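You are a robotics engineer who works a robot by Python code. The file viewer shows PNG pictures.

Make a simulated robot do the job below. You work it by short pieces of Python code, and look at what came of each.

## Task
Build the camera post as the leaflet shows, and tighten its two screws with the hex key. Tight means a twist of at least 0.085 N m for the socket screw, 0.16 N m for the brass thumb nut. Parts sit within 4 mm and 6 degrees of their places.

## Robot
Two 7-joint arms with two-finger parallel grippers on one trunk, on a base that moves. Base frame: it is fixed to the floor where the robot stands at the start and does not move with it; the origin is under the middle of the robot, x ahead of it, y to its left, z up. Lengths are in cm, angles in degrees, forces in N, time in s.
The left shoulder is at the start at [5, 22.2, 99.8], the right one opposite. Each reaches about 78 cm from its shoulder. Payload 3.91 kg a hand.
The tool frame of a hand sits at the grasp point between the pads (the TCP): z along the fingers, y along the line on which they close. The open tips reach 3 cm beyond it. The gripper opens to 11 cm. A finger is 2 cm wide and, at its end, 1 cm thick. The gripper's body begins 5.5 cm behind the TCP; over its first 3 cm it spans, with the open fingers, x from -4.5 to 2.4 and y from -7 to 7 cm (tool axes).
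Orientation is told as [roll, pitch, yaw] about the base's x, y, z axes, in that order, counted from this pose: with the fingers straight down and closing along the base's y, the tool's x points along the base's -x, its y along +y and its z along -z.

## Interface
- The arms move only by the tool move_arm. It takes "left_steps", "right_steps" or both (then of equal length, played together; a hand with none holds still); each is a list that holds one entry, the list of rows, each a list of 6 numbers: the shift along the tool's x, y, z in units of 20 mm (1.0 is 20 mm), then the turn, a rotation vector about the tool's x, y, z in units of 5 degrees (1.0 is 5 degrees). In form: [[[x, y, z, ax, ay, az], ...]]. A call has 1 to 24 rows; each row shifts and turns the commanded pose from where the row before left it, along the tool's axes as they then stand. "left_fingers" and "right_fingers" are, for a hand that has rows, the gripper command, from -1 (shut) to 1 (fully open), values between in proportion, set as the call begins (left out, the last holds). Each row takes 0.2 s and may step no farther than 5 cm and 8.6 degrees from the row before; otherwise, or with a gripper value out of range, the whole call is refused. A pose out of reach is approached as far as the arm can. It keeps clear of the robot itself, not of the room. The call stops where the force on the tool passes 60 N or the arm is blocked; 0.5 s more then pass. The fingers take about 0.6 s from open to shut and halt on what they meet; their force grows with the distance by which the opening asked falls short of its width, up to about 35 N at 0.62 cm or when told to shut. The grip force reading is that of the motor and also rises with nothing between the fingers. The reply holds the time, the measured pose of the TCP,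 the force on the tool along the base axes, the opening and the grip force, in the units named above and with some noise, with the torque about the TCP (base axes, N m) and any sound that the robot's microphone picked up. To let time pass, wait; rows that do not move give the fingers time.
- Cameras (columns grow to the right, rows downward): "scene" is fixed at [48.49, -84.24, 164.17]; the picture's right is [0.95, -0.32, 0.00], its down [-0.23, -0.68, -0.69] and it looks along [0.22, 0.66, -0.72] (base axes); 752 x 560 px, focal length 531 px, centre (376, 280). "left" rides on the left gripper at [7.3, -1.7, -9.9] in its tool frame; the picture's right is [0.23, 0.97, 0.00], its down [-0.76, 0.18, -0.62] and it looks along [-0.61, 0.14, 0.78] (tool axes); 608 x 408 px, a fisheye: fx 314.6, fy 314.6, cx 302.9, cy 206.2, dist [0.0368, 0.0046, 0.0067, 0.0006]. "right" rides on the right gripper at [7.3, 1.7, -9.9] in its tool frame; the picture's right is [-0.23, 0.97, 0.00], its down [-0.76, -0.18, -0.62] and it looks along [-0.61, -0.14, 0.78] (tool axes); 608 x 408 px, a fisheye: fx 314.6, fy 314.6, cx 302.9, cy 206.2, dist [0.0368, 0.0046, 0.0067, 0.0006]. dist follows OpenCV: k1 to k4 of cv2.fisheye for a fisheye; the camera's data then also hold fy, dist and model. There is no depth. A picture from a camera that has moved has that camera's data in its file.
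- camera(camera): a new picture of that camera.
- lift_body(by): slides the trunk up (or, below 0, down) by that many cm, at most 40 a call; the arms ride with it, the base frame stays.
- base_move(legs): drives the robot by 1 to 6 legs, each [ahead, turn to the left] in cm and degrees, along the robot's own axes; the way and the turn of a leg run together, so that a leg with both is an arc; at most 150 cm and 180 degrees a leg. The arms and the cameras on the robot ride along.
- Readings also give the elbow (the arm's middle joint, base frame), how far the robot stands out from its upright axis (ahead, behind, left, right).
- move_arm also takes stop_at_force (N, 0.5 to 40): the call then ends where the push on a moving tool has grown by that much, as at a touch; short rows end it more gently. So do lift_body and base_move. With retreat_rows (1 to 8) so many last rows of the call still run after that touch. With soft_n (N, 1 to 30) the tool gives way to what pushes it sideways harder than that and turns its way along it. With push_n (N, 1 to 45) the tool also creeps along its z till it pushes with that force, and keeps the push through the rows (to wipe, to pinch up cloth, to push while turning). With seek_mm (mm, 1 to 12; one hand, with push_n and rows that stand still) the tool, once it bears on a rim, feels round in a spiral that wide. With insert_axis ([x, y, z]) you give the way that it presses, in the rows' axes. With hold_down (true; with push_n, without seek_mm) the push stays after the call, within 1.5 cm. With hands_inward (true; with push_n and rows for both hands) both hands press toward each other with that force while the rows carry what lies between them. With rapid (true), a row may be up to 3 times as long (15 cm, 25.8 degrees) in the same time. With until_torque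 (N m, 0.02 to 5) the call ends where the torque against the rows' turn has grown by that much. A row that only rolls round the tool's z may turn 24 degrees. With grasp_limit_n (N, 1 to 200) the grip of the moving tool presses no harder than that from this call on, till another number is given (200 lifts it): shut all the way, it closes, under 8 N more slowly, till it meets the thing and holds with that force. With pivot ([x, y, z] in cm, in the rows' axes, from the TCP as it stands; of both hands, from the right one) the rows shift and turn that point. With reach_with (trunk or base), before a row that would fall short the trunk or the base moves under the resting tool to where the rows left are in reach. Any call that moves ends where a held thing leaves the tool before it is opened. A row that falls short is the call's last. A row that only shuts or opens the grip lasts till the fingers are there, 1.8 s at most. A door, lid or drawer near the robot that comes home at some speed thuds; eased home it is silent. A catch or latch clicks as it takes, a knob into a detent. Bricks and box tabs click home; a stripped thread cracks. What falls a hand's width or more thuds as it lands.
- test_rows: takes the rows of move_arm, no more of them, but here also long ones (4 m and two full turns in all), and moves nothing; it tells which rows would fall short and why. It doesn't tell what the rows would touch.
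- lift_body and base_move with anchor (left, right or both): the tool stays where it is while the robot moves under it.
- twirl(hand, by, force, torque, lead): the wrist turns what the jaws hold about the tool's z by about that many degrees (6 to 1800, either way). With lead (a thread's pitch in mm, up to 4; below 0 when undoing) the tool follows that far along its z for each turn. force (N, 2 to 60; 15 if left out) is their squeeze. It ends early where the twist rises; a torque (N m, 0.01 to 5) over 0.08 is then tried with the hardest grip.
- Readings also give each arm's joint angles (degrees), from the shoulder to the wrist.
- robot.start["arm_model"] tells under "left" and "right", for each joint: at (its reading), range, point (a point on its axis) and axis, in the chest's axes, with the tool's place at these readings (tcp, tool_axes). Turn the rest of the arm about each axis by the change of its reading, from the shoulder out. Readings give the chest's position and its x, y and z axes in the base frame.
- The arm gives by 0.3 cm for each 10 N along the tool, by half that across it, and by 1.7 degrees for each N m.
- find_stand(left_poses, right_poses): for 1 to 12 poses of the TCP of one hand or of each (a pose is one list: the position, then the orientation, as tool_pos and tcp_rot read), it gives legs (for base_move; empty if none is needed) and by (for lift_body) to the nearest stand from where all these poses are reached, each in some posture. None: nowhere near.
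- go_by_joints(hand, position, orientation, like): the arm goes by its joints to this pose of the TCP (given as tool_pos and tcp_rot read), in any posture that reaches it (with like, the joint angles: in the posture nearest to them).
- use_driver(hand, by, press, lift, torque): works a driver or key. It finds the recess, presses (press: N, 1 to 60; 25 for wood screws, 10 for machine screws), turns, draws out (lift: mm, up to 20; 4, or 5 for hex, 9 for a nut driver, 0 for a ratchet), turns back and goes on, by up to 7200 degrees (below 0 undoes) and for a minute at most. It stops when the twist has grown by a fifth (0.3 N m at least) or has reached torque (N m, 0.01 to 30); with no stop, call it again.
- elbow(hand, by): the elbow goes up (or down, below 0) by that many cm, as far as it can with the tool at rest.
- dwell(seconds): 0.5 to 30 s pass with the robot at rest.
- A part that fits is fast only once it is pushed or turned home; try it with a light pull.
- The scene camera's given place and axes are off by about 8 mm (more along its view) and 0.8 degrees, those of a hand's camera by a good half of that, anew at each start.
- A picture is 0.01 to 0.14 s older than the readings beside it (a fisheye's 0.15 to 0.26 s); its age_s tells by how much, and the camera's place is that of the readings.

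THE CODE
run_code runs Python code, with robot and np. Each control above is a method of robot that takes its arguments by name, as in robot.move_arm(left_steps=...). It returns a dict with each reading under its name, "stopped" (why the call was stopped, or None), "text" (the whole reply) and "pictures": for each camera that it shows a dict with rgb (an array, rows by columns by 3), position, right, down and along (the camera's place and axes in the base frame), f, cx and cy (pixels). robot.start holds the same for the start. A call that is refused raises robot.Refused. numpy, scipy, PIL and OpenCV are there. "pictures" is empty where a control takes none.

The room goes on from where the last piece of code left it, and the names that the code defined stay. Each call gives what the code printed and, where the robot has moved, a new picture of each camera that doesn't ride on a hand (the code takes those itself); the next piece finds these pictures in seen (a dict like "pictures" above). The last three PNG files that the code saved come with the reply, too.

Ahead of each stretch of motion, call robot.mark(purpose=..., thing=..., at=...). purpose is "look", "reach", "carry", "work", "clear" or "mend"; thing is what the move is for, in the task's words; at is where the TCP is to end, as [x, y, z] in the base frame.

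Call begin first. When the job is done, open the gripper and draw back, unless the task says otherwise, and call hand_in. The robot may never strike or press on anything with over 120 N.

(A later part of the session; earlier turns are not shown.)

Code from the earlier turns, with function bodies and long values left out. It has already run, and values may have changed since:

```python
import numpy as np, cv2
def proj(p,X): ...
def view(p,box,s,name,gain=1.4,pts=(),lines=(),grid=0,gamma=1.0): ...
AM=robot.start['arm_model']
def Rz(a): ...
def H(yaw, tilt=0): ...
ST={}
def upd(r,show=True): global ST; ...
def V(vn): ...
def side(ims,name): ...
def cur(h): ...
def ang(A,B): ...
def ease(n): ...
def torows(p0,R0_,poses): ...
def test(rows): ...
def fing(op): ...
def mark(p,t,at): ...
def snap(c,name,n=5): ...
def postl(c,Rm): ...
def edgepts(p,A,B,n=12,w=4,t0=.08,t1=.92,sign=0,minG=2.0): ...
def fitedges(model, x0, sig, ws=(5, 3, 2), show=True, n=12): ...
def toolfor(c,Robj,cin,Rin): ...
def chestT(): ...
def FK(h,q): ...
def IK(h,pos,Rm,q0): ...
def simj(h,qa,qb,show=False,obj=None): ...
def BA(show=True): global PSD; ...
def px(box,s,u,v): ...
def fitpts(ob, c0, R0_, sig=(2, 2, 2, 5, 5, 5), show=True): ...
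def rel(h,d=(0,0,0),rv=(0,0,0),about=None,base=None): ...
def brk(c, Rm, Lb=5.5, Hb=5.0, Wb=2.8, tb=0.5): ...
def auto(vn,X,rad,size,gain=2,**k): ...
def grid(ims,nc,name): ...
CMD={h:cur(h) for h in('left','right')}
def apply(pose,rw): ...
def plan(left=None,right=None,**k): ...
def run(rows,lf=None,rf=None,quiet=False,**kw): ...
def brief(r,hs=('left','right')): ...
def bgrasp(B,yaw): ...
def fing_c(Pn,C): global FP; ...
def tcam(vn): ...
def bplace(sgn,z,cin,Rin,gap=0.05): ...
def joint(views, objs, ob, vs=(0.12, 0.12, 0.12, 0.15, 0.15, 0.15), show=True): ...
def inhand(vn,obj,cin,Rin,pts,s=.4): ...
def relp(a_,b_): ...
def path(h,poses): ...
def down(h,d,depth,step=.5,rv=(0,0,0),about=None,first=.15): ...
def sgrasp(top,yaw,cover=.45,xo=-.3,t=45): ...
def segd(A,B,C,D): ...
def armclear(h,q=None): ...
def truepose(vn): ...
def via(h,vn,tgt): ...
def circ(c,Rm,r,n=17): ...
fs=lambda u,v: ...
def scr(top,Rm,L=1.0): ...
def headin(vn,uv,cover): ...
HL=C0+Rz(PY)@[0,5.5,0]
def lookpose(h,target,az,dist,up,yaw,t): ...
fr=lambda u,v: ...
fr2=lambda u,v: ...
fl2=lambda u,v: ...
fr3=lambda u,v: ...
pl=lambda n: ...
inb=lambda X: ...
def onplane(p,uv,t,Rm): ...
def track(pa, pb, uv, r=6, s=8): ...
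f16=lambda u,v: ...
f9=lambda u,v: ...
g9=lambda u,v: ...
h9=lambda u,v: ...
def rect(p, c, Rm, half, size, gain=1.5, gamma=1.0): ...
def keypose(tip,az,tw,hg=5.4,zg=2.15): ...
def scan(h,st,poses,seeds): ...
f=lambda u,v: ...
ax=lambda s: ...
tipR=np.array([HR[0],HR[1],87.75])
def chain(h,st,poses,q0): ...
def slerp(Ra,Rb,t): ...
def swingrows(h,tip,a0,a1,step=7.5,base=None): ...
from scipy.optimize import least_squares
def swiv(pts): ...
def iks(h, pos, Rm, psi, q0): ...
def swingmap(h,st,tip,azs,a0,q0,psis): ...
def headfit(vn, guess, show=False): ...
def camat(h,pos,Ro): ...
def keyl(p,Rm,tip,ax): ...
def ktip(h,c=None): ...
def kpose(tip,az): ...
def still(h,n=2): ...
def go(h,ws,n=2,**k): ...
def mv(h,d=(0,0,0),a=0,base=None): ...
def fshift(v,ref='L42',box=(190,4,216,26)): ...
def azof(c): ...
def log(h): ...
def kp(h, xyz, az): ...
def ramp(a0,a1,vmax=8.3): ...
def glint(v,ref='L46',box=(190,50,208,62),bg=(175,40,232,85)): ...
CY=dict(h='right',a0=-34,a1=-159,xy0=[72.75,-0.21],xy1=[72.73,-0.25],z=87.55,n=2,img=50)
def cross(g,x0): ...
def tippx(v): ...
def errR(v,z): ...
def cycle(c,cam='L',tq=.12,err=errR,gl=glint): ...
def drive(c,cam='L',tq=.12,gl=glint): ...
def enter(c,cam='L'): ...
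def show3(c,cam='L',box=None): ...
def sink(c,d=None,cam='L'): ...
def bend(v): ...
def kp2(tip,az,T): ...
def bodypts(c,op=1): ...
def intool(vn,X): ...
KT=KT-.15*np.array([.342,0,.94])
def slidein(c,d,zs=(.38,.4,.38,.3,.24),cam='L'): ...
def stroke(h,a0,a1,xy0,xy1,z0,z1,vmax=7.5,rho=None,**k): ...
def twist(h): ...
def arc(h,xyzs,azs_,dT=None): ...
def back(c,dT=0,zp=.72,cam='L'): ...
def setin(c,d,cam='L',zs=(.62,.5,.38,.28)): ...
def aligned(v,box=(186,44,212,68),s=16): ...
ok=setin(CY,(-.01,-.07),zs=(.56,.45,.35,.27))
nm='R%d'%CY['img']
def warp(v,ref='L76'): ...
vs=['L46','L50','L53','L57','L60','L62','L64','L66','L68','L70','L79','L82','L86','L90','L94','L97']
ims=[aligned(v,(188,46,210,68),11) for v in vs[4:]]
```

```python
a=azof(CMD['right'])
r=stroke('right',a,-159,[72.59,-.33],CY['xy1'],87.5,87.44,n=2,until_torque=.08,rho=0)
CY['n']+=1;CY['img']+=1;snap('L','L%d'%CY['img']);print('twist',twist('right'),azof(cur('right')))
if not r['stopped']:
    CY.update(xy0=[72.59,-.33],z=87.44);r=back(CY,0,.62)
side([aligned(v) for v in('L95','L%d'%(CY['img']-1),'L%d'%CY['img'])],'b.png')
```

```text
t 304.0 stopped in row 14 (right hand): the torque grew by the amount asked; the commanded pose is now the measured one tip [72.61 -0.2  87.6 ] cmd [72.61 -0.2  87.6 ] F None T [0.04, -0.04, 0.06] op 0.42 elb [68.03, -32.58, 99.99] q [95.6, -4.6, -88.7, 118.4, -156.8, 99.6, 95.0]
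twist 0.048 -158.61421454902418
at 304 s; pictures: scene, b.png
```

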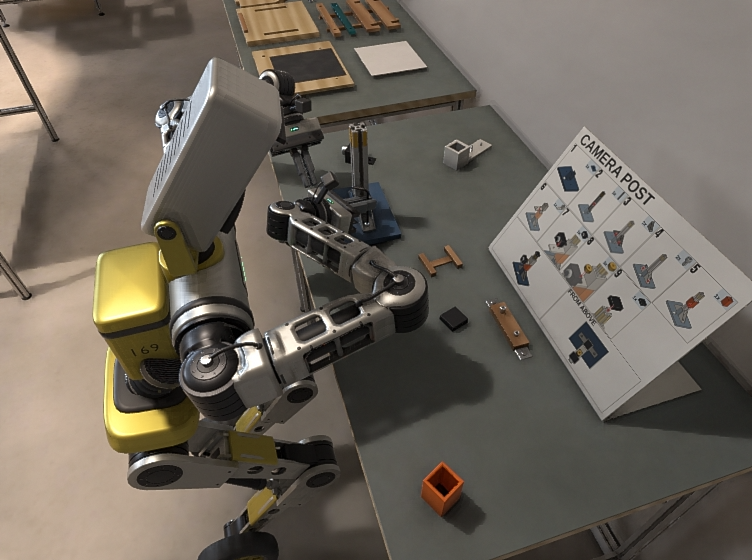

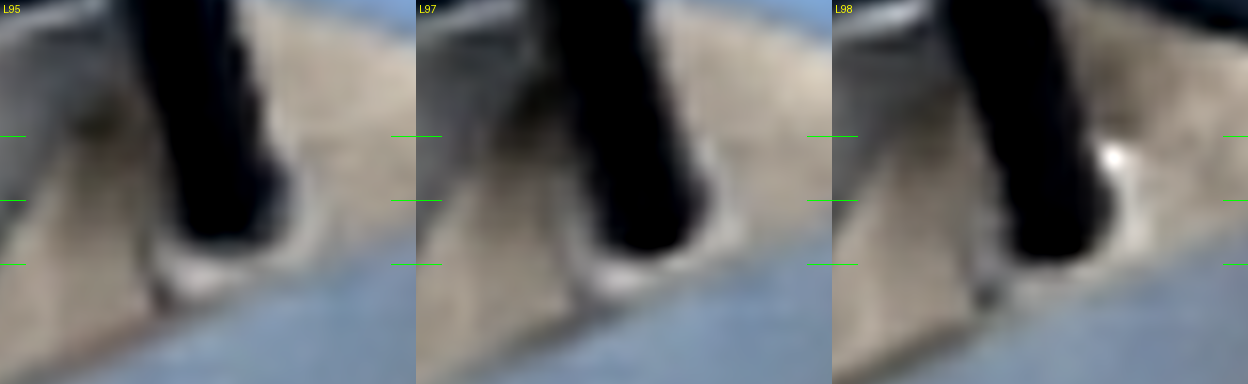

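```python
r=robot.camera(camera='right');print([k for k in r])
def twistavg(h,n=10):
    T=[];F=[]
    for i in range(n):
        r=robot.camera(camera='scene')
        if h+'_ft_torque' not in r: return None
        T.append(r[h+'_ft_torque']);F.append(r[h+'_wrist_force'])
    T=np.array(T);F=np.array(F);r_=(ktip(h)-cur(h)[0])/100;tw=T[:,2]-np.cross(r_,F)[:,2]
    print('twist',round(tw.mean(),3),'sd',round(tw.std(),3),'F',F.mean(0).round(1),'T',T.mean(0).round(3));return tw.mean(),F.mean(0)
print(twistavg('right'))
snap('R','R98',3);side([view(tcam(v),(175,105,325,205),4.6,None,grid=10,gain=2.2) for v in('R94','R98')],'b.png')
```

```text
['stopped', 'text', 'taken', 'pictures']
None
at 304 s; pictures: b.png
```

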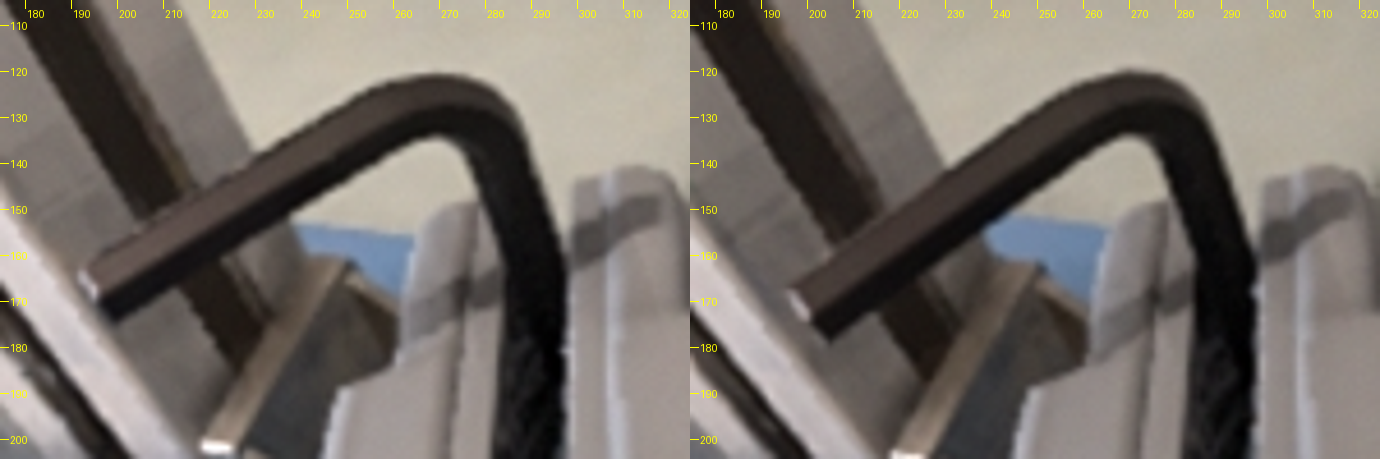

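```python
def twistavg(h,n=4):
    T=[];F=[]
    for i in range(n):
        r=upd(robot.dwell(seconds=.5),False);T.append(r[h+'_ft_torque']);F.append(r[h+'_mean force'])
    T=np.array(T);F=np.array(F);r_=(ktip(h)-cur(h)[0])/100;tw=T[:,2]-np.cross(r_,F)[:,2]
    print('twist',round(tw.mean(),3),np.round(tw,3),'F',F.mean(0).round(1),'T',T.mean(0).round(3),'az',round(azof(cur(h)),1));return tw.mean(),F.mean(0)
tw,F=twistavg('right',3)
x=ktip('right',CMD['right']);a=azof(CMD['right'])
x=x+[.02*F[0],.02*F[1],-.02*max(0,5-F[2])]
rows=path('right',arc('right',[x]*3,[a-2,a-4,a-6]));r=test(rows)
if 'every row' in r['text']:
    r=go('right',arc('right',[x]*3,[a-2,a-4,a-6]),n=2);print(twist('right'));tw,F=twistavg('right',3)
snap('R','R99',3);snap('L','L99',4);CY['img']=99
side([view(tcam(v),(175,105,325,205),4.6,None,grid=10,gain=2.2) for v in('R98','R99')],'b.png')
view(V('L99'),(100,0,500,260),3,'a.png')
```

```text
twist 0.015 [0.02 0.01 0.02] F [0.  0.1 0.1] T [ 0.02 -0.01  0.02] az -158.6
{'right': 3} every row is in reach
t 306.6 None tip [72.64 -0.13 87.53] cmd [72.61 -0.19 87.5 ] F [-1.21, -0.96, 3.38] T [0.02, 0.01, 0.06] op 0.42 elb [67.42, -30.74, 102.33] q [100.5, -8.6, -91.1, 115.1, -152.1, 103.7, 101.7]
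0.068
twist 0.052 [0.06 0.03 0.07] F [-1.3 -0.8  3.6] T [-0.01 -0.02  0.05] az -164.6
at 308 s; pictures: scene, b.png, a.png
```

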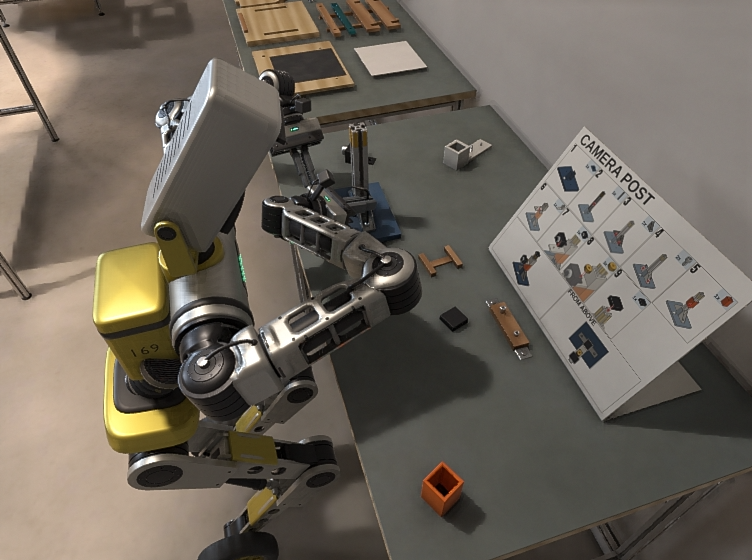

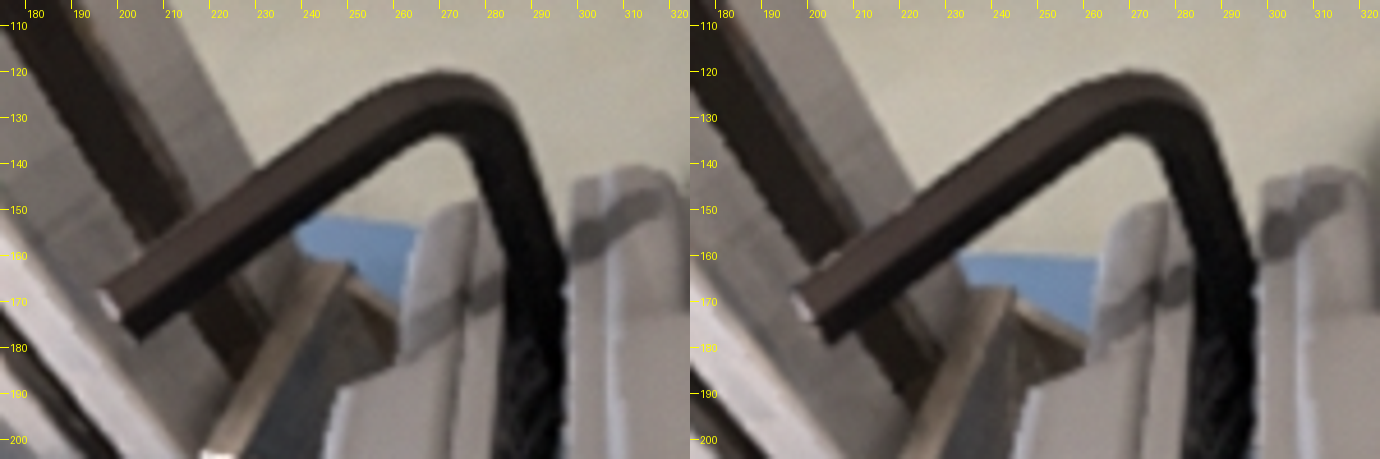

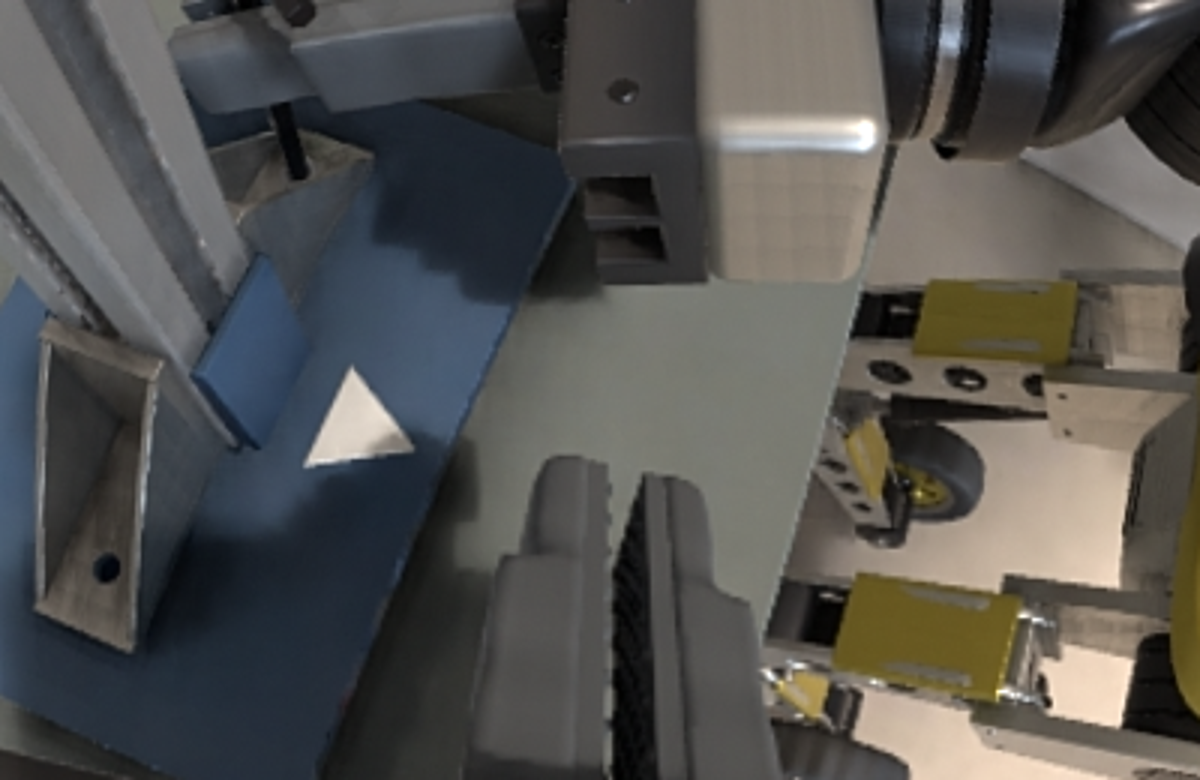

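```python
a=azof(CMD['right']);x=list(ktip('right',CMD['right'])[:2]+[-.02,-.02]);xe=[72.62,-0.25]
az_=ramp(a+3,-99);n=len(az_);t=(az_-a-3)/(-99-a-3)
xs=[x+[87.62],x+[87.95],x+[88.4]]+[list(np.array(x)+(np.array(xe)-x)*u)+[zz] for u,zz in zip(t,[88.65]*(n-2)+[88.55,88.4])]+[xe+[88.25],xe+[88.15]]
r=go('right',arc('right',xs,[a+2,a+3,a+3]+list(az_)+[-99.5,-100]),n=2)
CY['img']=100;snap('L','L100',6)
side([aligned(v) for v in('L95','L97','L100')],'b.png')
```

```text
t 311.4 None tip [72.72 -0.26 88.04] cmd [72.62 -0.25 88.15] F [-0.07, -0.24, -0.19] T [0.01, 0.04, -0.01] op 0.45 elb [64.76, -47.05, 106.61] q [111.6, 23.2, -107.1, 114.3, -139.2, 5.4, 65.6]
at 311 s; pictures: scene, b.png
```

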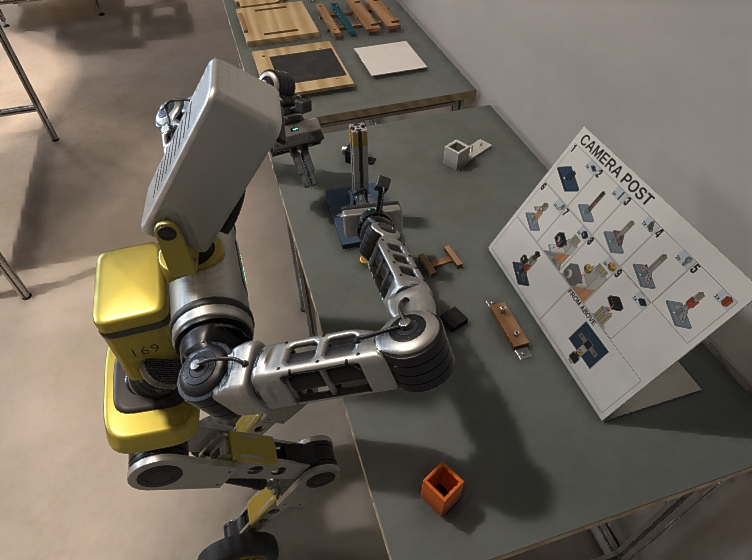

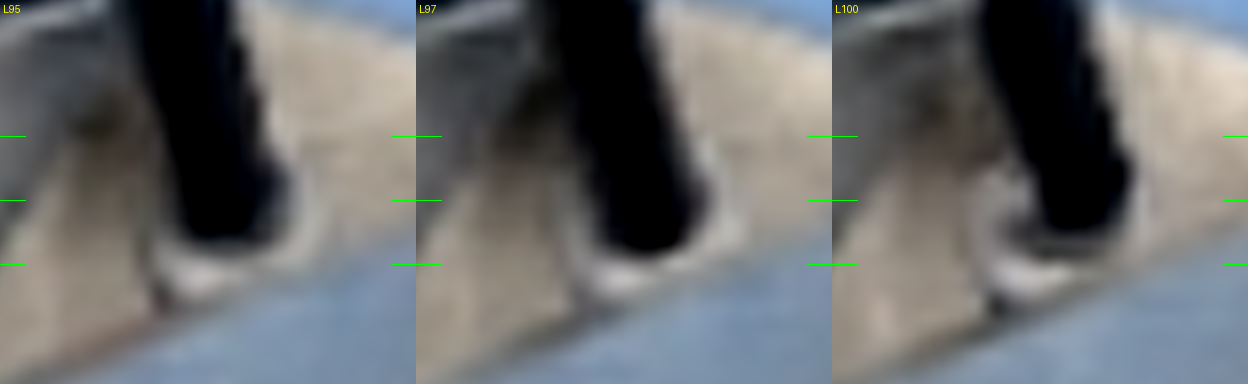

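```python
CY.update(a0=-100,z=87.43)
ok=setin(CY,(.09,.06),zs=(.6,.47,.35,.25))
side([aligned(v) for v in('L97','L100','L101')],'a.png')
def tighten(h,x,steps,goal):
    for s in steps:
        a=azof(CMD[h])
        r=go(h,arc(h,[x]*2,[a-s/2,a-s]),n=2);t1=twist(h);F=np.array(r[h+'_mean force']);print('   az',round(a-s,1),'twist',t1)
        x=list(np.array(x)+[.015*F[0],.015*F[1],.012*(F[2]-5)])
        if t1>goal-.03:
            tw,F=twistavg(h,3)
            if (3*tw+t1)/4>goal:return True
    return False
if ok: print(tighten('right',list(CY['xy0'])+[87.48],[10,6,6],.115))
snap('R','R101',3)
side([view(tcam(v),(175,105,325,205),4.6,None,grid=10,gain=2.2) for v in('R99','R101')],'b.png')
```

```text
t 312.7 None tip [72.71 -0.21 87.67] cmd [72.71 -0.19 87.68] F [-1.92, 0.55, 2.13] T [0.06, 0.09, 0.05] op 0.45 elb [65.26, -47.31, 105.84] q [108.9, 23.6, -105.0, 115.0, -140.2, 8.6, 65.4]
t 313.6 None tip [72.71 -0.13 87.59] cmd [72.68 -0.18 87.48] F [-0.82, -2.06, 5.62] T [0.0, 0.04, 0.08] op 0.45 elb [66.56, -46.95, 101.74] q [100.0, 23.3, -95.1, 120.3, -146.6, 28.4, 69.2]
   az -111.5 twist 0.08
t 314.6 None tip [72.61 -0.2  87.52] cmd [72.67 -0.21 87.49] F [-0.99, -0.84, 3.94] T [0.1, 0.0, 0.07] op 0.46 elb [67.06, -46.25, 100.57] q [97.5, 21.4, -92.1, 122.7, -150.2, 39.4, 73.3]
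   az -117.5 twist 0.064
t 315.5 None tip [72.84 -0.11 87.79] cmd [72.65 -0.23 87.47] F [-1.42, -1.64, 5.79] T [-0.01, 0.06, 0.04] op 0.46 elb [66.89, -44.55, 99.74] q [95.9, 18.7, -90.4, 124.3, -153.6, 49.4, 77.1]
   az -123.5 twist 0.037
False
at 316 s; pictures: scene, a.png, b.png
```

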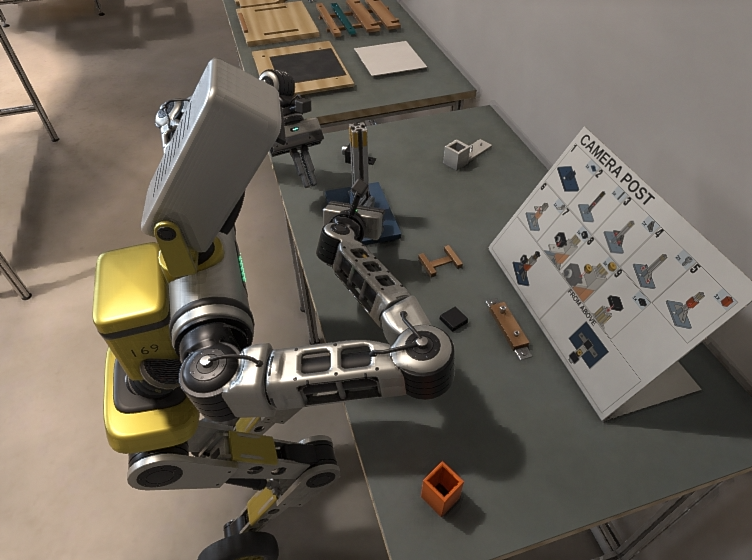

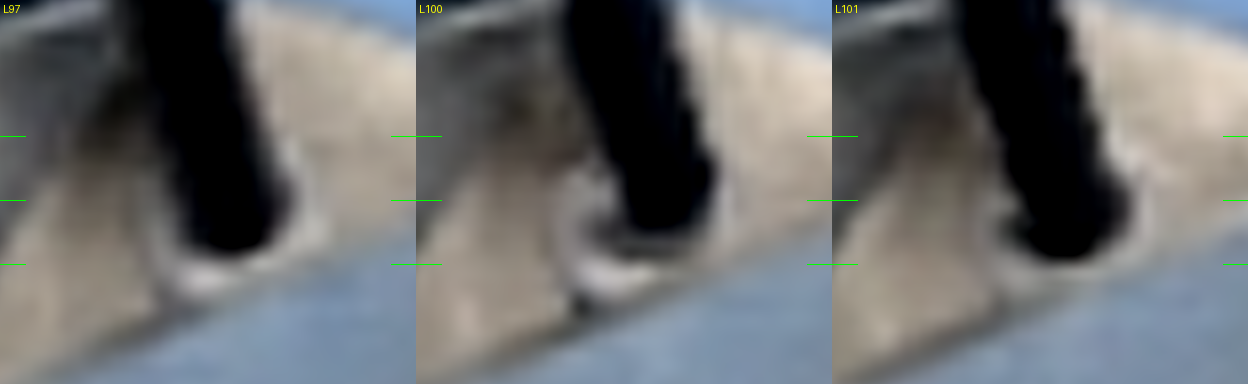

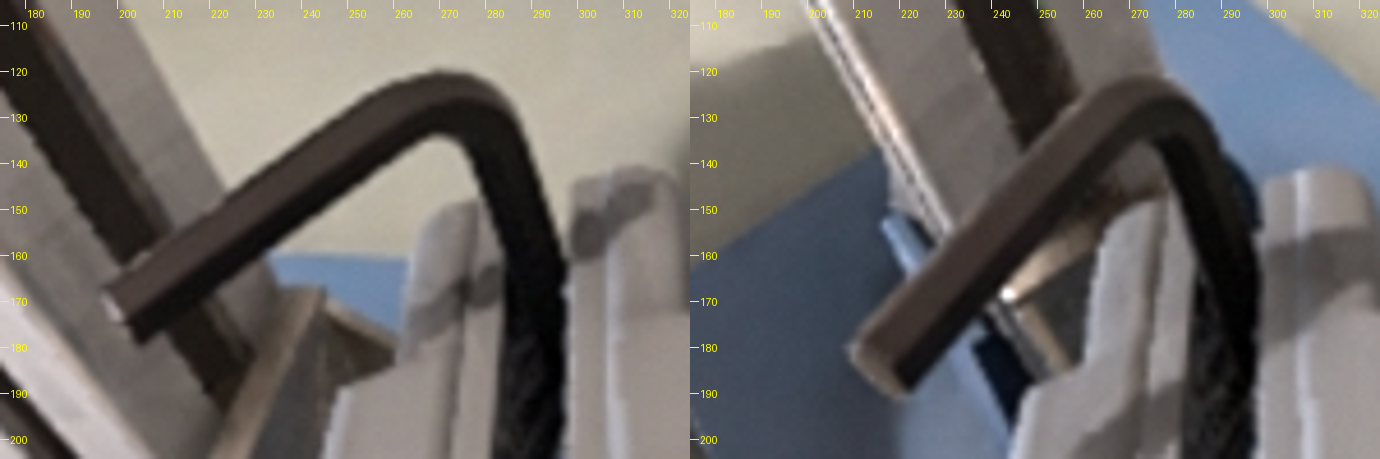

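```python
def cpose(tip,az,T,cx=.75,cz=1.2,Lk=8.95):
    Rm=H(az,-T);return np.array(tip)+[0,0,Lk]-Rm@[cx,0,cz],Rm
def swingmap2(h,st,pf,azs,a0,q0,psis):
    x,y,hd,cz=st;Q=Rz(-hd)
    for psi in psis:
        res={}
        for seq in(sorted([a for a in azs if a>=a0]),sorted([a for a in azs if a<a0])[::-1]):
            q=np.array(q0,float)
            for a in seq:
                p,Rm=pf(a);o=iks(h,Q@(p-[x,y,cz]),Q@Rm,psi,q);res[a]=o
                if o[1]<.1:q=o[0]
        good=[a for a in azs if res[a][1]<.1]
        print('%-22s'%str(st[2:]),'psi%4d'%psi,'ez%4d'%(min(res[a][2][2]+cz for a in good) if good else 0),' '.join(('%3d.%d'%(res[a][3],res[a][4]) if res[a][1]<.1 else '   x ') for a in azs))
tipL=np.array([HL[0],HL[1],87.5]);azs=list(range(180,-1,-15));print(' '*37,' '.join('%5d'%a for a in azs))
ql=[80,60,80,110,60,60,60]
print(np.array(AM['left']['range']).tolist(),ST['left_joint angles'])
ql=[85,70,-70,110,-40,60,-50]
for T in(70,60):
    print('T',T)
    for cz in(97,108,120):
        swingmap2('left',(34.3,-14.1,-1,cz),lambda a:cpose(tipL,a,T),azs,90,ql,[-20,0,20,45])
```

```text
180   165   150   135   120   105    90    75    60    45    30    15     0
[[-66.0, 170.0], [-23.0, 147.0], [-147.0, 147.0], [2.0, 144.0], [-164.0, 164.0], [-115.0, 115.0], [-172.0, 172.0]] [97.3, 96.0, -67.8, 128.1, -39.9, 79.1, -41.9]
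T 70
(-1, 97)               psi -20 ez  91 -12.4  -8.4   0.4   9.4  20.4  32.4  33.6  19.6   5.6  -7.6 -20.6 -31.6 -40.6
(-1, 97)               psi   0 ez  99 -12.4 -82.3 -92.3 -94.3 -87.3 -51.3  24.3  24.6  10.6  -3.6 -16.6 -26.6 -35.6
(-1, 97)               psi  20 ez 104 -26.3 -57.3 -68.3 -69.3 -62.3 -45.3 -21.3   0.3  12.6  -1.6 -13.6 -23.6 -30.6
(-1, 97)               psi  45 ez 108 -65.7 -53.3 -62.3 -64.3 -59.3 -51.3 -39.3 -27.3 -15.3  -7.3 -12.6 -20.6 -26.6
(-1, 108)              psi -20 ez  95 -12.4  -8.4   0.4   9.4  20.4  32.4  35.6  20.6   6.6  -6.6 -17.6 -28.6 -36.6
(-1, 108)              psi   0 ez 104 -15.5  -8.4  -8.1  -6.1   1.1  32.4  43.4  28.6  13.6   0.6 -11.6 -21.6 -28.6
(-1, 108)              psi  20 ez 109 -20.3 -79.3 -96.3 -94.3 -79.3 -46.3  -6.3  14.3  18.6   4.6  -6.6 -15.6 -22.6
(-1, 108)              psi  45 ez 113 -55.7 -56.3 -67.3 -67.3 -60.3 -47.3 -33.3 -20.3  -9.3  -2.3  -3.6 -11.6 -15.6
(-1, 120)              psi -20 ez 103 -44.5 -19.5  11.4  20.4  30.4  41.4  35.6  20.6   7.6  -5.6 -16.6 -24.6 -30.6
(-1, 120)              psi   0 ez 110   1.4   4.4  11.4  20.4  30.4  41.4  44.6  29.6  15.6   2.6  -9.6 -17.6 -23.6
(-1, 120)              psi  20 ez 114 -75.7 -79.7 -66.7  -5.1  30.4  41.4  40.3  35.6  20.6   7.6  -3.6 -11.6 -16.6
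(-1, 120)              psi  45 ez 117 -54.7 -57.7 -44.7 -47.3 -37.3 -24.3 -11.3  -2.3   3.3   7.3   1.6  -6.6  -9.6
T 60
(-1, 97)               psi -20 ez  93  -7.4  -3.4   3.4  12.4  22.4  32.4  30.6  17.6   4.6  -7.6 -18.6 -28.6 -37.6
(-1, 97)               psi   0 ez 101  -7.4 -55.1 -71.3 -73.3 -62.3 -26.3  19.3  24.6  10.6  -1.6 -13.6 -22.6 -30.6
(-1, 97)               psi  20 ez 106 -19.1 -45.3 -56.3 -58.3 -52.3 -38.3 -19.3  -1.3  11.3   2.6  -8.6 -18.6 -24.6
(-1, 97)               psi  45 ez 110 -30.3 -47.3 -56.3 -58.3 -55.3 -48.3 -38.3 -27.3 -17.3  -8.3  -6.6 -13.6 -18.6
(-1, 108)              psi -20 ez  97 -11.4  -7.4   0.4   9.4  19.4  30.4  33.6  20.6   8.6  -3.6 -14.6 -23.6 -31.6
(-1, 108)              psi   0 ez 106 -11.4  -7.4   0.4   9.4  19.4  -4.3  40.4  30.6  16.6   4.6  -6.6 -15.6 -22.6
(-1, 108)              psi  20 ez 111 -21.3 -62.3 -78.3 -78.3 -66.3 -42.3 -12.3   8.3  19.3  10.6   0.6  -8.6 -14.6
(-1, 108)              psi  45 ez 116 -60.7 -60.7 -61.3 -62.3 -57.3 -47.3 -35.3 -23.3 -13.3  -5.3   0.3  -2.6  -6.6
(-1, 120)              psi -20 ez 104 -23.5  -1.5   8.4  16.4  26.4  36.4  36.6  23.6  11.6   0.6 -10.6 -17.6 -23.6
(-1, 120)              psi   0 ez 112 -27.5 -17.5   8.4  16.4  26.4  36.4  47.4  33.6  20.6   8.6  -1.6  -9.6 -14.6
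(-1, 120)              psi  20 ez 116 -20.1   0.1   8.4  16.4  26.4  14.3  27.3  31.3  27.6  15.6   6.6  -1.6  -6.6
(-1, 120)              psi  45 ez 121 -55.7 -61.7 -53.7 -49.3 -42.3 -30.3 -18.3  -8.3  -1.3   2.3   5.3   5.6   1.6
at 316 s; pictures: none, as the robot has not moved
```

```python
azs=list(range(210,44,-15));print(' '*37,' '.join('%5d'%a for a in azs))
for st0 in[(34.3,-14.1,24),(34.3,-14.1,35),(21,-13.9,-1),(27,-14,12)]:
    print(st0)
    for cz in(97,106,116):
        swingmap2('left',st0+(cz,),lambda a:cpose(tipL,a,68),azs,105,ql,[-15,0,15])
    print(' right screw')
    for cz in(97,106,116):
        swingmap2('left',st0+(cz,),lambda a:cpose(tipR,a,68),azs[:6],150,ql,[-10,10])
```

```text
210   195   180   165   150   135   120   105    90    75    60    45
(34.3, -14.1, 24)
(24, 97)               psi -15 ez  93  -3.6   8.4   7.4  10.4  18.4  28.4  40.4  46.6  29.6  11.6  -7.6    x 
(24, 97)               psi   0 ez 100   3.6   8.4   7.4  11.4  18.4  28.4  40.4  52.6  33.6  14.6  -5.6    x 
(24, 97)               psi  15 ez 102  11.6   8.4   7.4  11.4  18.4  27.3  30.3  34.3  35.6  16.6  -4.6    x 
(24, 106)              psi -15 ez  97  -7.5  -5.5   1.5   9.4  17.4  27.4  39.4  50.6  32.6  14.6  -3.6    x 
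(24, 106)              psi   0 ez 104   3.5   0.5   1.5   9.4  17.4  27.4  39.4  53.4  37.6  18.6  -1.6    x 
(24, 106)              psi  15 ez 106  11.6   4.5   0.5   0.5  17.4  27.4  31.3  35.3  37.3  20.6   0.6    x 
(24, 116)              psi -15 ez 103 -22.5 -23.5 -19.5  -4.5  22.4  32.4  44.4  51.6  33.6  15.6  -3.6    x 
(24, 116)              psi   0 ez 109 -11.5 -19.5 -21.5 -16.5  14.5  32.4  44.4  58.6  38.6  19.6  -1.6    x 
(24, 116)              psi  15 ez 110  12.6  13.4  12.4  15.4  22.4  32.3  35.3  37.3  39.3  22.6   0.6    x 
 right screw
(24, 97)               psi -10 ez  96 -14.6   0.6   9.4   7.4  11.4  18.4
(24, 97)               psi  10 ez 104  -5.6   9.6   9.4   7.4  11.4  18.4
(24, 106)              psi -10 ez 100 -10.6  -3.5  -2.5   2.5   9.4  17.4
(24, 106)              psi  10 ez 108  -3.6   9.5   3.5   1.5   4.5  17.4
(24, 116)              psi -10 ez 105 -12.5 -18.5 -21.5 -19.5  -7.5  23.4
(24, 116)              psi  10 ez 113   0.6  -5.5 -15.5 -22.5 -23.5 -13.5
(34.3, -14.1, 35)
(35, 97)               psi -15 ez  93   4.5  11.5  16.4  20.4  28.4  39.4  52.4  42.6  23.6   0.6    x     x 
(35, 97)               psi   0 ez 100  11.6  17.5  16.4  20.4  28.4  39.4  52.4  46.6  26.6   2.6    x     x 
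(35, 97)               psi  15 ez 101  19.6  17.4  16.4  20.4  28.4  38.3  39.3  41.3  27.6   3.6    x     x 
(35, 106)              psi -15 ez  98  -7.5  -3.5   4.5  19.4  27.4  38.4  51.4  45.6  26.6   4.6    x     x 
(35, 106)              psi   0 ez 104   2.5   1.5   3.5  14.5  27.4  38.4  51.4  50.6  30.6   6.6    x     x 
(35, 106)              psi  15 ez 106  11.5   5.5   1.5   2.5  27.4  36.3  37.3  39.3  32.6   8.6    x     x 
(35, 116)              psi -15 ez 103 -20.5 -20.5 -15.5   1.5  32.4  43.4  56.4  47.6  27.6   2.6    x     x 
(35, 116)              psi   0 ez 109 -11.5 -16.5 -17.5 -11.5  31.5  43.4  54.3  50.2  30.6   3.6    x     x 
(35, 116)              psi  15 ez 110  20.6  22.4  21.4  24.4  32.3  34.3  36.3  38.3  33.6   4.6    x     x 
 right screw
(35, 97)               psi -10 ez  96  -5.6   8.6  15.5  16.4  20.4  28.4
(35, 97)               psi  10 ez 104   2.6  17.6  16.4  16.4  20.4  28.4
(35, 106)              psi -10 ez 100  -3.5  -3.5  -1.5   5.5  19.4  27.4
(35, 106)              psi  10 ez 108   4.6   8.5   4.5   2.5   9.5  27.4
(35, 116)              psi -10 ez 105 -12.5 -17.5 -18.5 -15.5   0.5  32.4
(35, 116)              psi  10 ez 113   3.5  -5.5 -14.5 -19.5 -19.5   6.5
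(21, -13.9, -1)
(-1, 97)               psi -15 ez  93   2.6  11.5  14.4  18.4  25.4  36.4  48.4  44.6  26.6   5.6    x     x 
(-1, 97)               psi   0 ez 100   8.6  16.4  14.4  18.4  25.4  35.3  42.3  48.3  29.6   7.6    x     x 
(-1, 97)               psi  15 ez 102  16.6  16.4  14.4   1.3  -7.3  -5.3   5.3  18.3  28.3   8.6    x     x 
(-1, 106)              psi -15 ez  97  -7.5  -4.5   2.5  16.4  24.4  34.4  47.4  48.6  29.6   8.6    x     x 
(-1, 106)              psi   0 ez 104   2.5   1.5   2.5  12.5  24.4  34.4  47.4  53.6  33.6  11.6    x     x 
(-1, 106)              psi  15 ez 106  12.5   5.5   1.5   1.5   2.3   6.3  17.3  27.3  34.3  13.6    x     x 
(-1, 116)              psi -15 ez 103 -20.5 -21.5 -16.5  -1.5  29.4  40.4  53.4  49.6  30.6   8.6    x     x 
(-1, 116)              psi   0 ez 109 -10.5 -16.5 -18.5 -13.5  20.5  40.4  53.4  55.6  34.6  11.6    x     x 
(-1, 116)              psi  15 ez 111  17.6  20.4  19.4  22.4  29.4  36.3  39.3  42.3  36.6  13.6    x     x 
 right screw
(-1, 97)               psi -10 ez  96  -8.6   5.6  14.5  15.4  18.4  26.4
(-1, 97)               psi  10 ez 104   0.6  15.6  16.4  15.4  18.4  26.4
(-1, 106)              psi -10 ez 100  -4.6  -3.5  -1.5   4.5  17.4  25.4
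(-1, 106)              psi  10 ez 108   2.6   9.5   4.5   2.5   7.5  25.4
(-1, 116)              psi -10 ez 105 -12.5 -17.5 -19.5 -16.5  -2.5  30.4
(-1, 116)              psi  10 ez 113   5.5  -5.5 -13.5 -19.5 -20.5  -5.5
(27, -14, 12)
(12, 97)               psi -15 ez  93   0.6  11.5  12.4  16.4  23.4  33.4  46.4  46.6  28.6   8.6    x     x 
(12, 97)               psi   0 ez 100   6.6  14.4  12.4  16.4  23.4  33.4  46.4  51.6  31.6  10.6    x     x 
(12, 97)               psi  15 ez 102  14.6  14.4  12.4  16.4  18.3  18.3  23.3  29.3  33.6  12.6    x     x 
(12, 106)              psi -15 ez  97  -7.5  -4.5   2.5  14.4  22.4  32.4  45.4  49.6  31.6  11.6 -13.6    x 
(12, 106)              psi   0 ez 104   3.5   0.5   2.5  10.5  22.4  32.4  45.4  55.6  35.6  14.6 -12.6    x 
(12, 106)              psi  15 ez 104  12.5   5.5   1.5   0.5  19.5  23.3  28.3  33.3  37.3  16.6 -11.6    x 
(12, 116)              psi -15 ez 103 -20.5 -21.5 -18.5  -3.5  27.4  37.4  50.4  51.6  32.6  12.6    x     x 
(12, 116)              psi   0 ez 109 -10.5 -16.5 -19.5 -14.5  15.5  37.4  50.4  57.6  36.6  15.6    x     x 
(12, 116)              psi  15 ez 111  15.6  19.4  17.4  20.4  27.4  33.3  36.3  39.3  39.6  17.6    x     x 
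 right screw
(12, 97)               psi -10 ez  96 -10.6   3.6  14.5  13.4  16.4  24.4
(12, 97)               psi  10 ez 104  -1.6  13.6  14.4  13.4  17.4  24.4
(12, 106)              psi -10 ez 100  -6.6  -3.5  -2.5   3.5  15.4  23.4
(12, 106)              psi  10 ez 108   0.6   9.5   4.5   2.5   6.5  23.4
(12, 116)              psi -10 ez 105 -12.5 -17.5 -19.5 -17.5  -4.5  28.4
(12, 116)              psi  10 ez 113   4.6  -4.5 -13.5 -19.5 -21.5  -9.5
at 316 s; pictures: none, as the robot has not moved
```

```python
def keymodel(C,beta,roll,sy=-1,Ls=3.2,Lk=8.95,rb=.9):
    # C: corner of the two axes (tool frame); beta: lean of the shaft; roll: short arm from sy*y toward the hand
    ax=np.array([np.cos(np.radians(beta)),0,-np.sin(np.radians(beta))]);bk=np.array([-ax[2]*-1,0,-ax[0]]);bk=np.array([ax[2],0,-ax[0]])
    d=np.cos(np.radians(roll))*np.array([0,sy,0])+np.sin(np.radians(roll))*bk;C=np.array(C,float);cc=C-rb*ax+rb*d
    return np.array([C-Lk*ax]+[cc+rb*(-np.cos(t)*d+np.sin(t)*ax) for t in np.linspace(0,np.pi/2,7)]+[C+Ls*d])
tc=tcam('R101')
def fitkey(end,top,x0,beta=17,fix=None,Ls=3.2):
    def res(x):
        M=keymodel([x[0],0,x[1]],beta,x[2] if fix is None else fix,Ls=Ls);uv=proj(tc,M)
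        return np.r_[uv[-1]-end,uv[1:,1].min()-top,(x[2]-x0[2])*1e-3]
    s=least_squares(res,x0);return s.x,np.round(s.fun,1)
for Ls in(3.05,3.2,3.35):
    print(Ls,fitkey((189.5,125.5),109,[3.6,1,0],20,Ls=Ls),fitkey((195.5,168),126.8,[3,.3,30],Ls=Ls),fitkey((214.5,184),128,[3,.3,50],Ls=Ls))
x,_=fitkey((214.5,184),128,[3,.3,50])
view(tc,(175,105,325,205),8,'b.png',grid=10,gain=2.2,lines=[keymodel([x[0],0,x[1]],17,x[2])]);print(keymodel([x[0],0,x[1]],17,x[2])[0],KT,CMD['right'][1][2])
```

```text
3.05 (array([3.96, 0.34, 0.65]), array([-0., -0.,  0.,  0.])) (array([ 3.57,  0.04, 31.59]), array([-0., -0.,  0.,  0.])) (array([ 3.57,  0.04, 53.71]), array([-0., -0.,  0.,  0.]))
3.2 (array([ 3.85,  0.61, -0.04]), array([ 0.,  0., -0., -0.])) (array([ 3.42,  0.37, 30.14]), array([-0., -0.,  0.,  0.])) (array([ 3.38,  0.44, 51.8 ]), array([-0., -0.,  0.,  0.]))
3.35 (array([ 3.74,  0.88, -0.65]), array([ 0.,  0., -0., -0.])) (array([ 3.26,  0.69, 28.85]), array([ 0.,  0., -0., -0.])) (array([ 3.19,  0.84, 50.09]), array([-0., -0.,  0.,  0.]))
[-5.18  0.    3.06] [-5.41  0.    3.01] [ 0.95  0.   -0.3 ]
at 316 s; pictures: b.png
```

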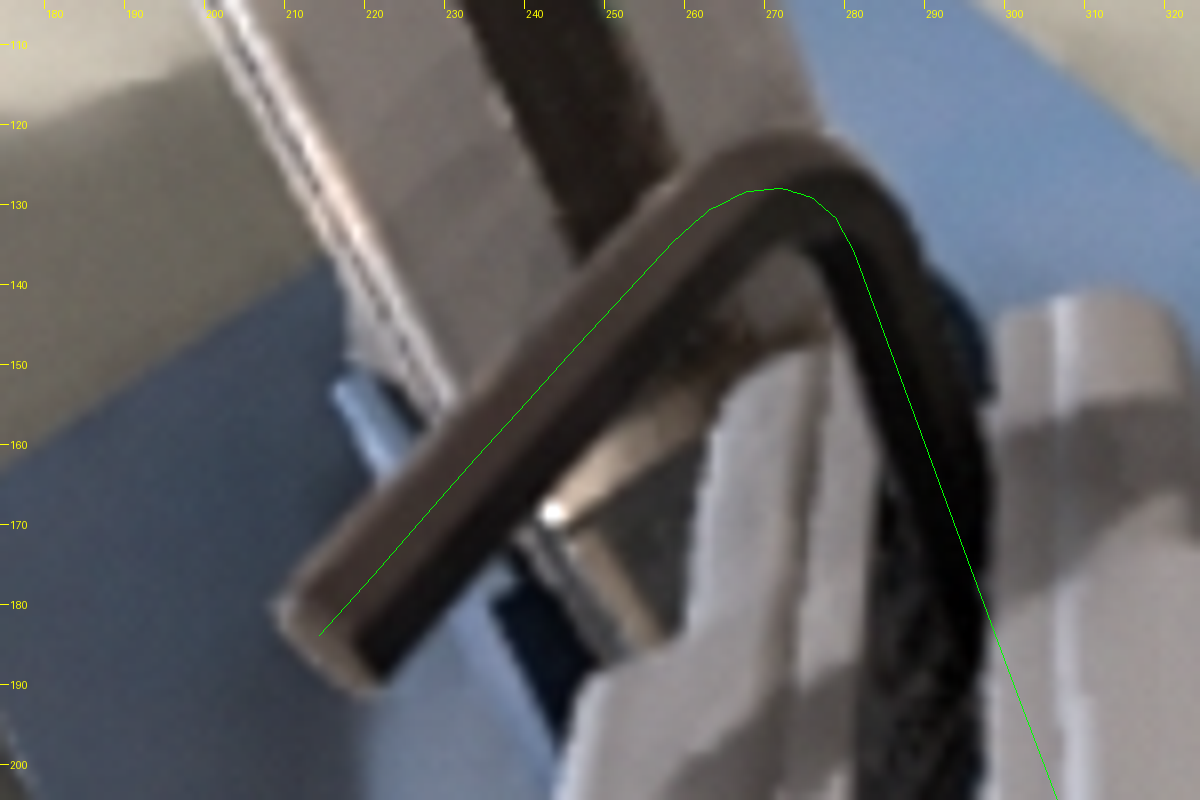

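```python
x=list(ktip('right',CMD['right'])[:2]+[-.03,-.035]);a=azof(CMD['right'])
mark('work','hex key, turn it in the fingers for the handover',cur('right')[0])
r=go('right',arc('right',[x+[87.55]]*2,[a+1.5,a+3]),n=1)
r=go('right',arc('right',[x+[87.55]],[a+3]),n=3,rf=.41);print(r['right_grasp_force'])
snap('R','R102',3);snap('L','L102',4)
side([view(tcam(v),(175,105,325,205),4.6,None,grid=10,gain=2.2) for v in('R101','R102')],'b.png')
```

```text
t 316.3 None tip [72.7  -0.11 87.44] cmd [72.62 -0.26 87.55] F None T [0.04, 0.03, 0.02] op 0.46 elb [67.04, -45.35, 100.2] q [96.3, 20.0, -90.8, 123.5, -151.6, 44.8, 74.8]
t 317.2 None tip [72.71 -0.09 87.44] cmd [72.62 -0.26 87.55] F [-0.21, 1.12, 2.78] T [0.13, 0.01, 0.0] op 0.46 elb [66.95, -45.53, 100.2] q [96.3, 20.1, -90.8, 123.5, -151.7, 44.8, 74.8]
34.1
at 317 s; pictures: scene, b.png
```

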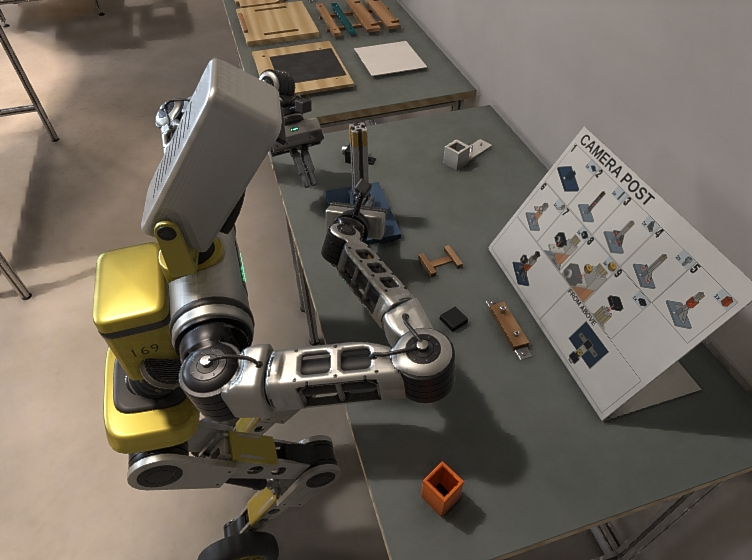

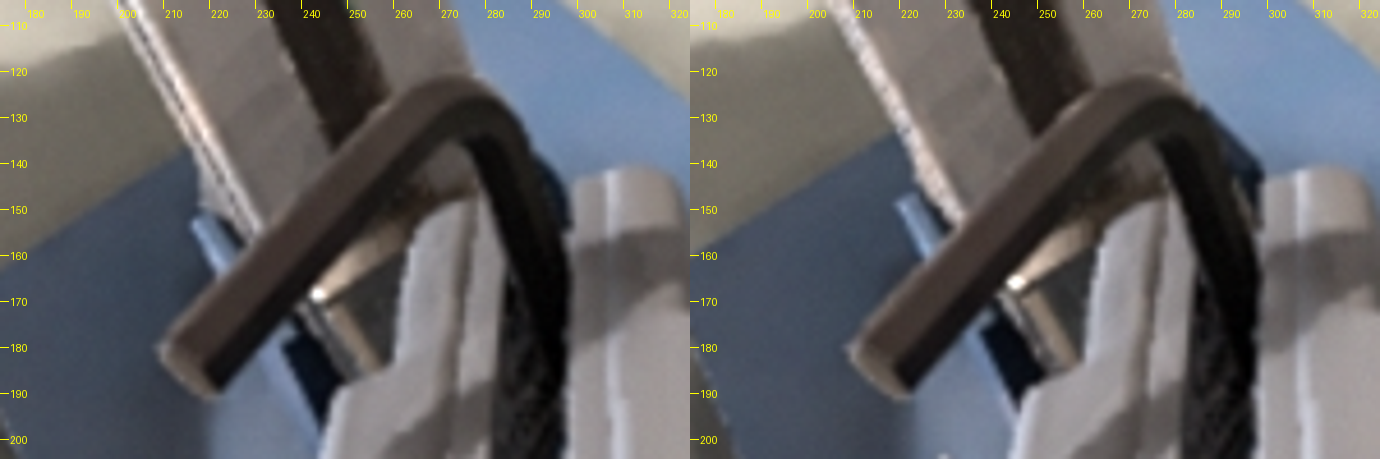

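```python
s1=np.array([89.35,-31.0,87.74])
azs=list(range(205,114,-15));print(' '*37,' '.join('%5d'%a for a in azs))
for st in[(34.3,-14.1,-1,97),(34.3,-14.1,-1,110)]:
    swingmap2('left',st,lambda a:sgrasp(s1,a),azs,160,[90,-5,-90,50,60,40,0],[-20,0,20,45,70])
for a in(150,170,190):
    o=chain('left',(34.3,-14.1,-1,97),[sgrasp(s1,a)],[90,-5,-90,50,60,40,0])[0];print(a,np.round(o[0]),o[1].round(2),np.round(Rz(-1)@o[2]+[34.3,-14.1,0]))
```

```text
                                        205   190   175   160   145   130   115
(-1, 97)               psi -20 ez  94 -17.2  -2.2   6.2  14.2  20.2  24.2  25.2
(-1, 97)               psi   0 ez 100 -16.2   0.2   8.2  16.2  22.2  26.2  27.2
(-1, 97)               psi  20 ez 101 -16.2  -1.2   8.2  16.2  22.2  25.2  26.2
(-1, 97)               psi  45 ez 102 -18.2  -4.2   4.2  11.2  16.2  19.2  21.2
(-1, 97)               psi  70 ez 103 -21.2 -10.2  -3.2   2.2   6.2   5.3   2.3
(-1, 110)              psi -20 ez 100 -17.2  -1.2   8.2  13.5  21.5  25.2  26.2
(-1, 110)              psi   0 ez 106 -17.2  -1.2   8.2  16.2  22.2  26.2  27.2
(-1, 110)              psi  20 ez 107 -18.2  -2.2   6.2  13.2  19.2  23.2  25.2
(-1, 110)              psi  45 ez 108 -20.2  -8.2   0.2   6.2  12.2  16.2  15.3
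(-1, 110)              psi  70 ez 109 -24.2 -15.2  -9.2  -3.2   0.3  -1.3  -4.3
150 [ 105.   -2.  -97.   76. -112.   59.   60.] 0.0 [ 68.   4. 104.]
170 [ 107.  -12. -100.   69. -114.   71.   79.] 0.0 [ 67.  -1. 105.]
190 [ 106.  -23. -101.   51. -113.   83.   89.] 1.3 [ 65.  -6. 104.]
at 317 s; pictures: none, as the robot has not moved
```

```python
x=list(ktip('right',CMD['right'])[:2]+[0,.02]);a=azof(CMD['right'])
mark('clear','hex key out of right socket screw',cur('right')[0]+[0,-1,28])
r=go('right',arc('right',[x+[87.9],x+[88.5],list(np.array(x)+[0,-.4])+[89.6],list(np.array(x)+[0,-1])+[90.6]],[a]*4),n=0,rf=0)
snap('L','L103',6);snap('R','R103',3)
r=upd(robot.lift_body(by=25),False);brief(r);print(ST['chest position'])
for h in('left','right'):CMD[h]=cur(h)
side([aligned('L76'),aligned('L103')],'a.png')
```

```text
t 318.4 None tip [72.71 -1.24 90.56] cmd [72.62 -1.24 90.6 ] F None T [-0.02, -0.04, -0.03] op 0.46 elb [66.42, -46.47, 102.7] q [101.8, 22.5, -89.1, 124.3, -144.0, 43.6, 73.0]
t 322.3 stopped: None
  left [62.58, 9.96, 121.29] [-0.1, 45.9, 97.6] F [0.5, 0.4, -1.1] T [0.0, 0.0, -0.01] op 0.38 gf 0.0 
    q [93.9, 96.0, -64.3, 127.9, -39.6, 79.1, -42.0] elb [38.53, 37.7, 122.55]
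  right [72.06, -2.4, 121.52] [0.8, 72.5, -119.9] F [-0.6, -0.3, 0.0] T [0.0, -0.01, 0.02] op 0.46 gf 34.7 
    q [102.5, 22.5, -89.7, 124.2, -144.1, 43.2, 73.8] elb [66.17, -46.64, 128.11]
[34.11, -14.33, 121.92]
at 322 s; pictures: scene, a.png
```

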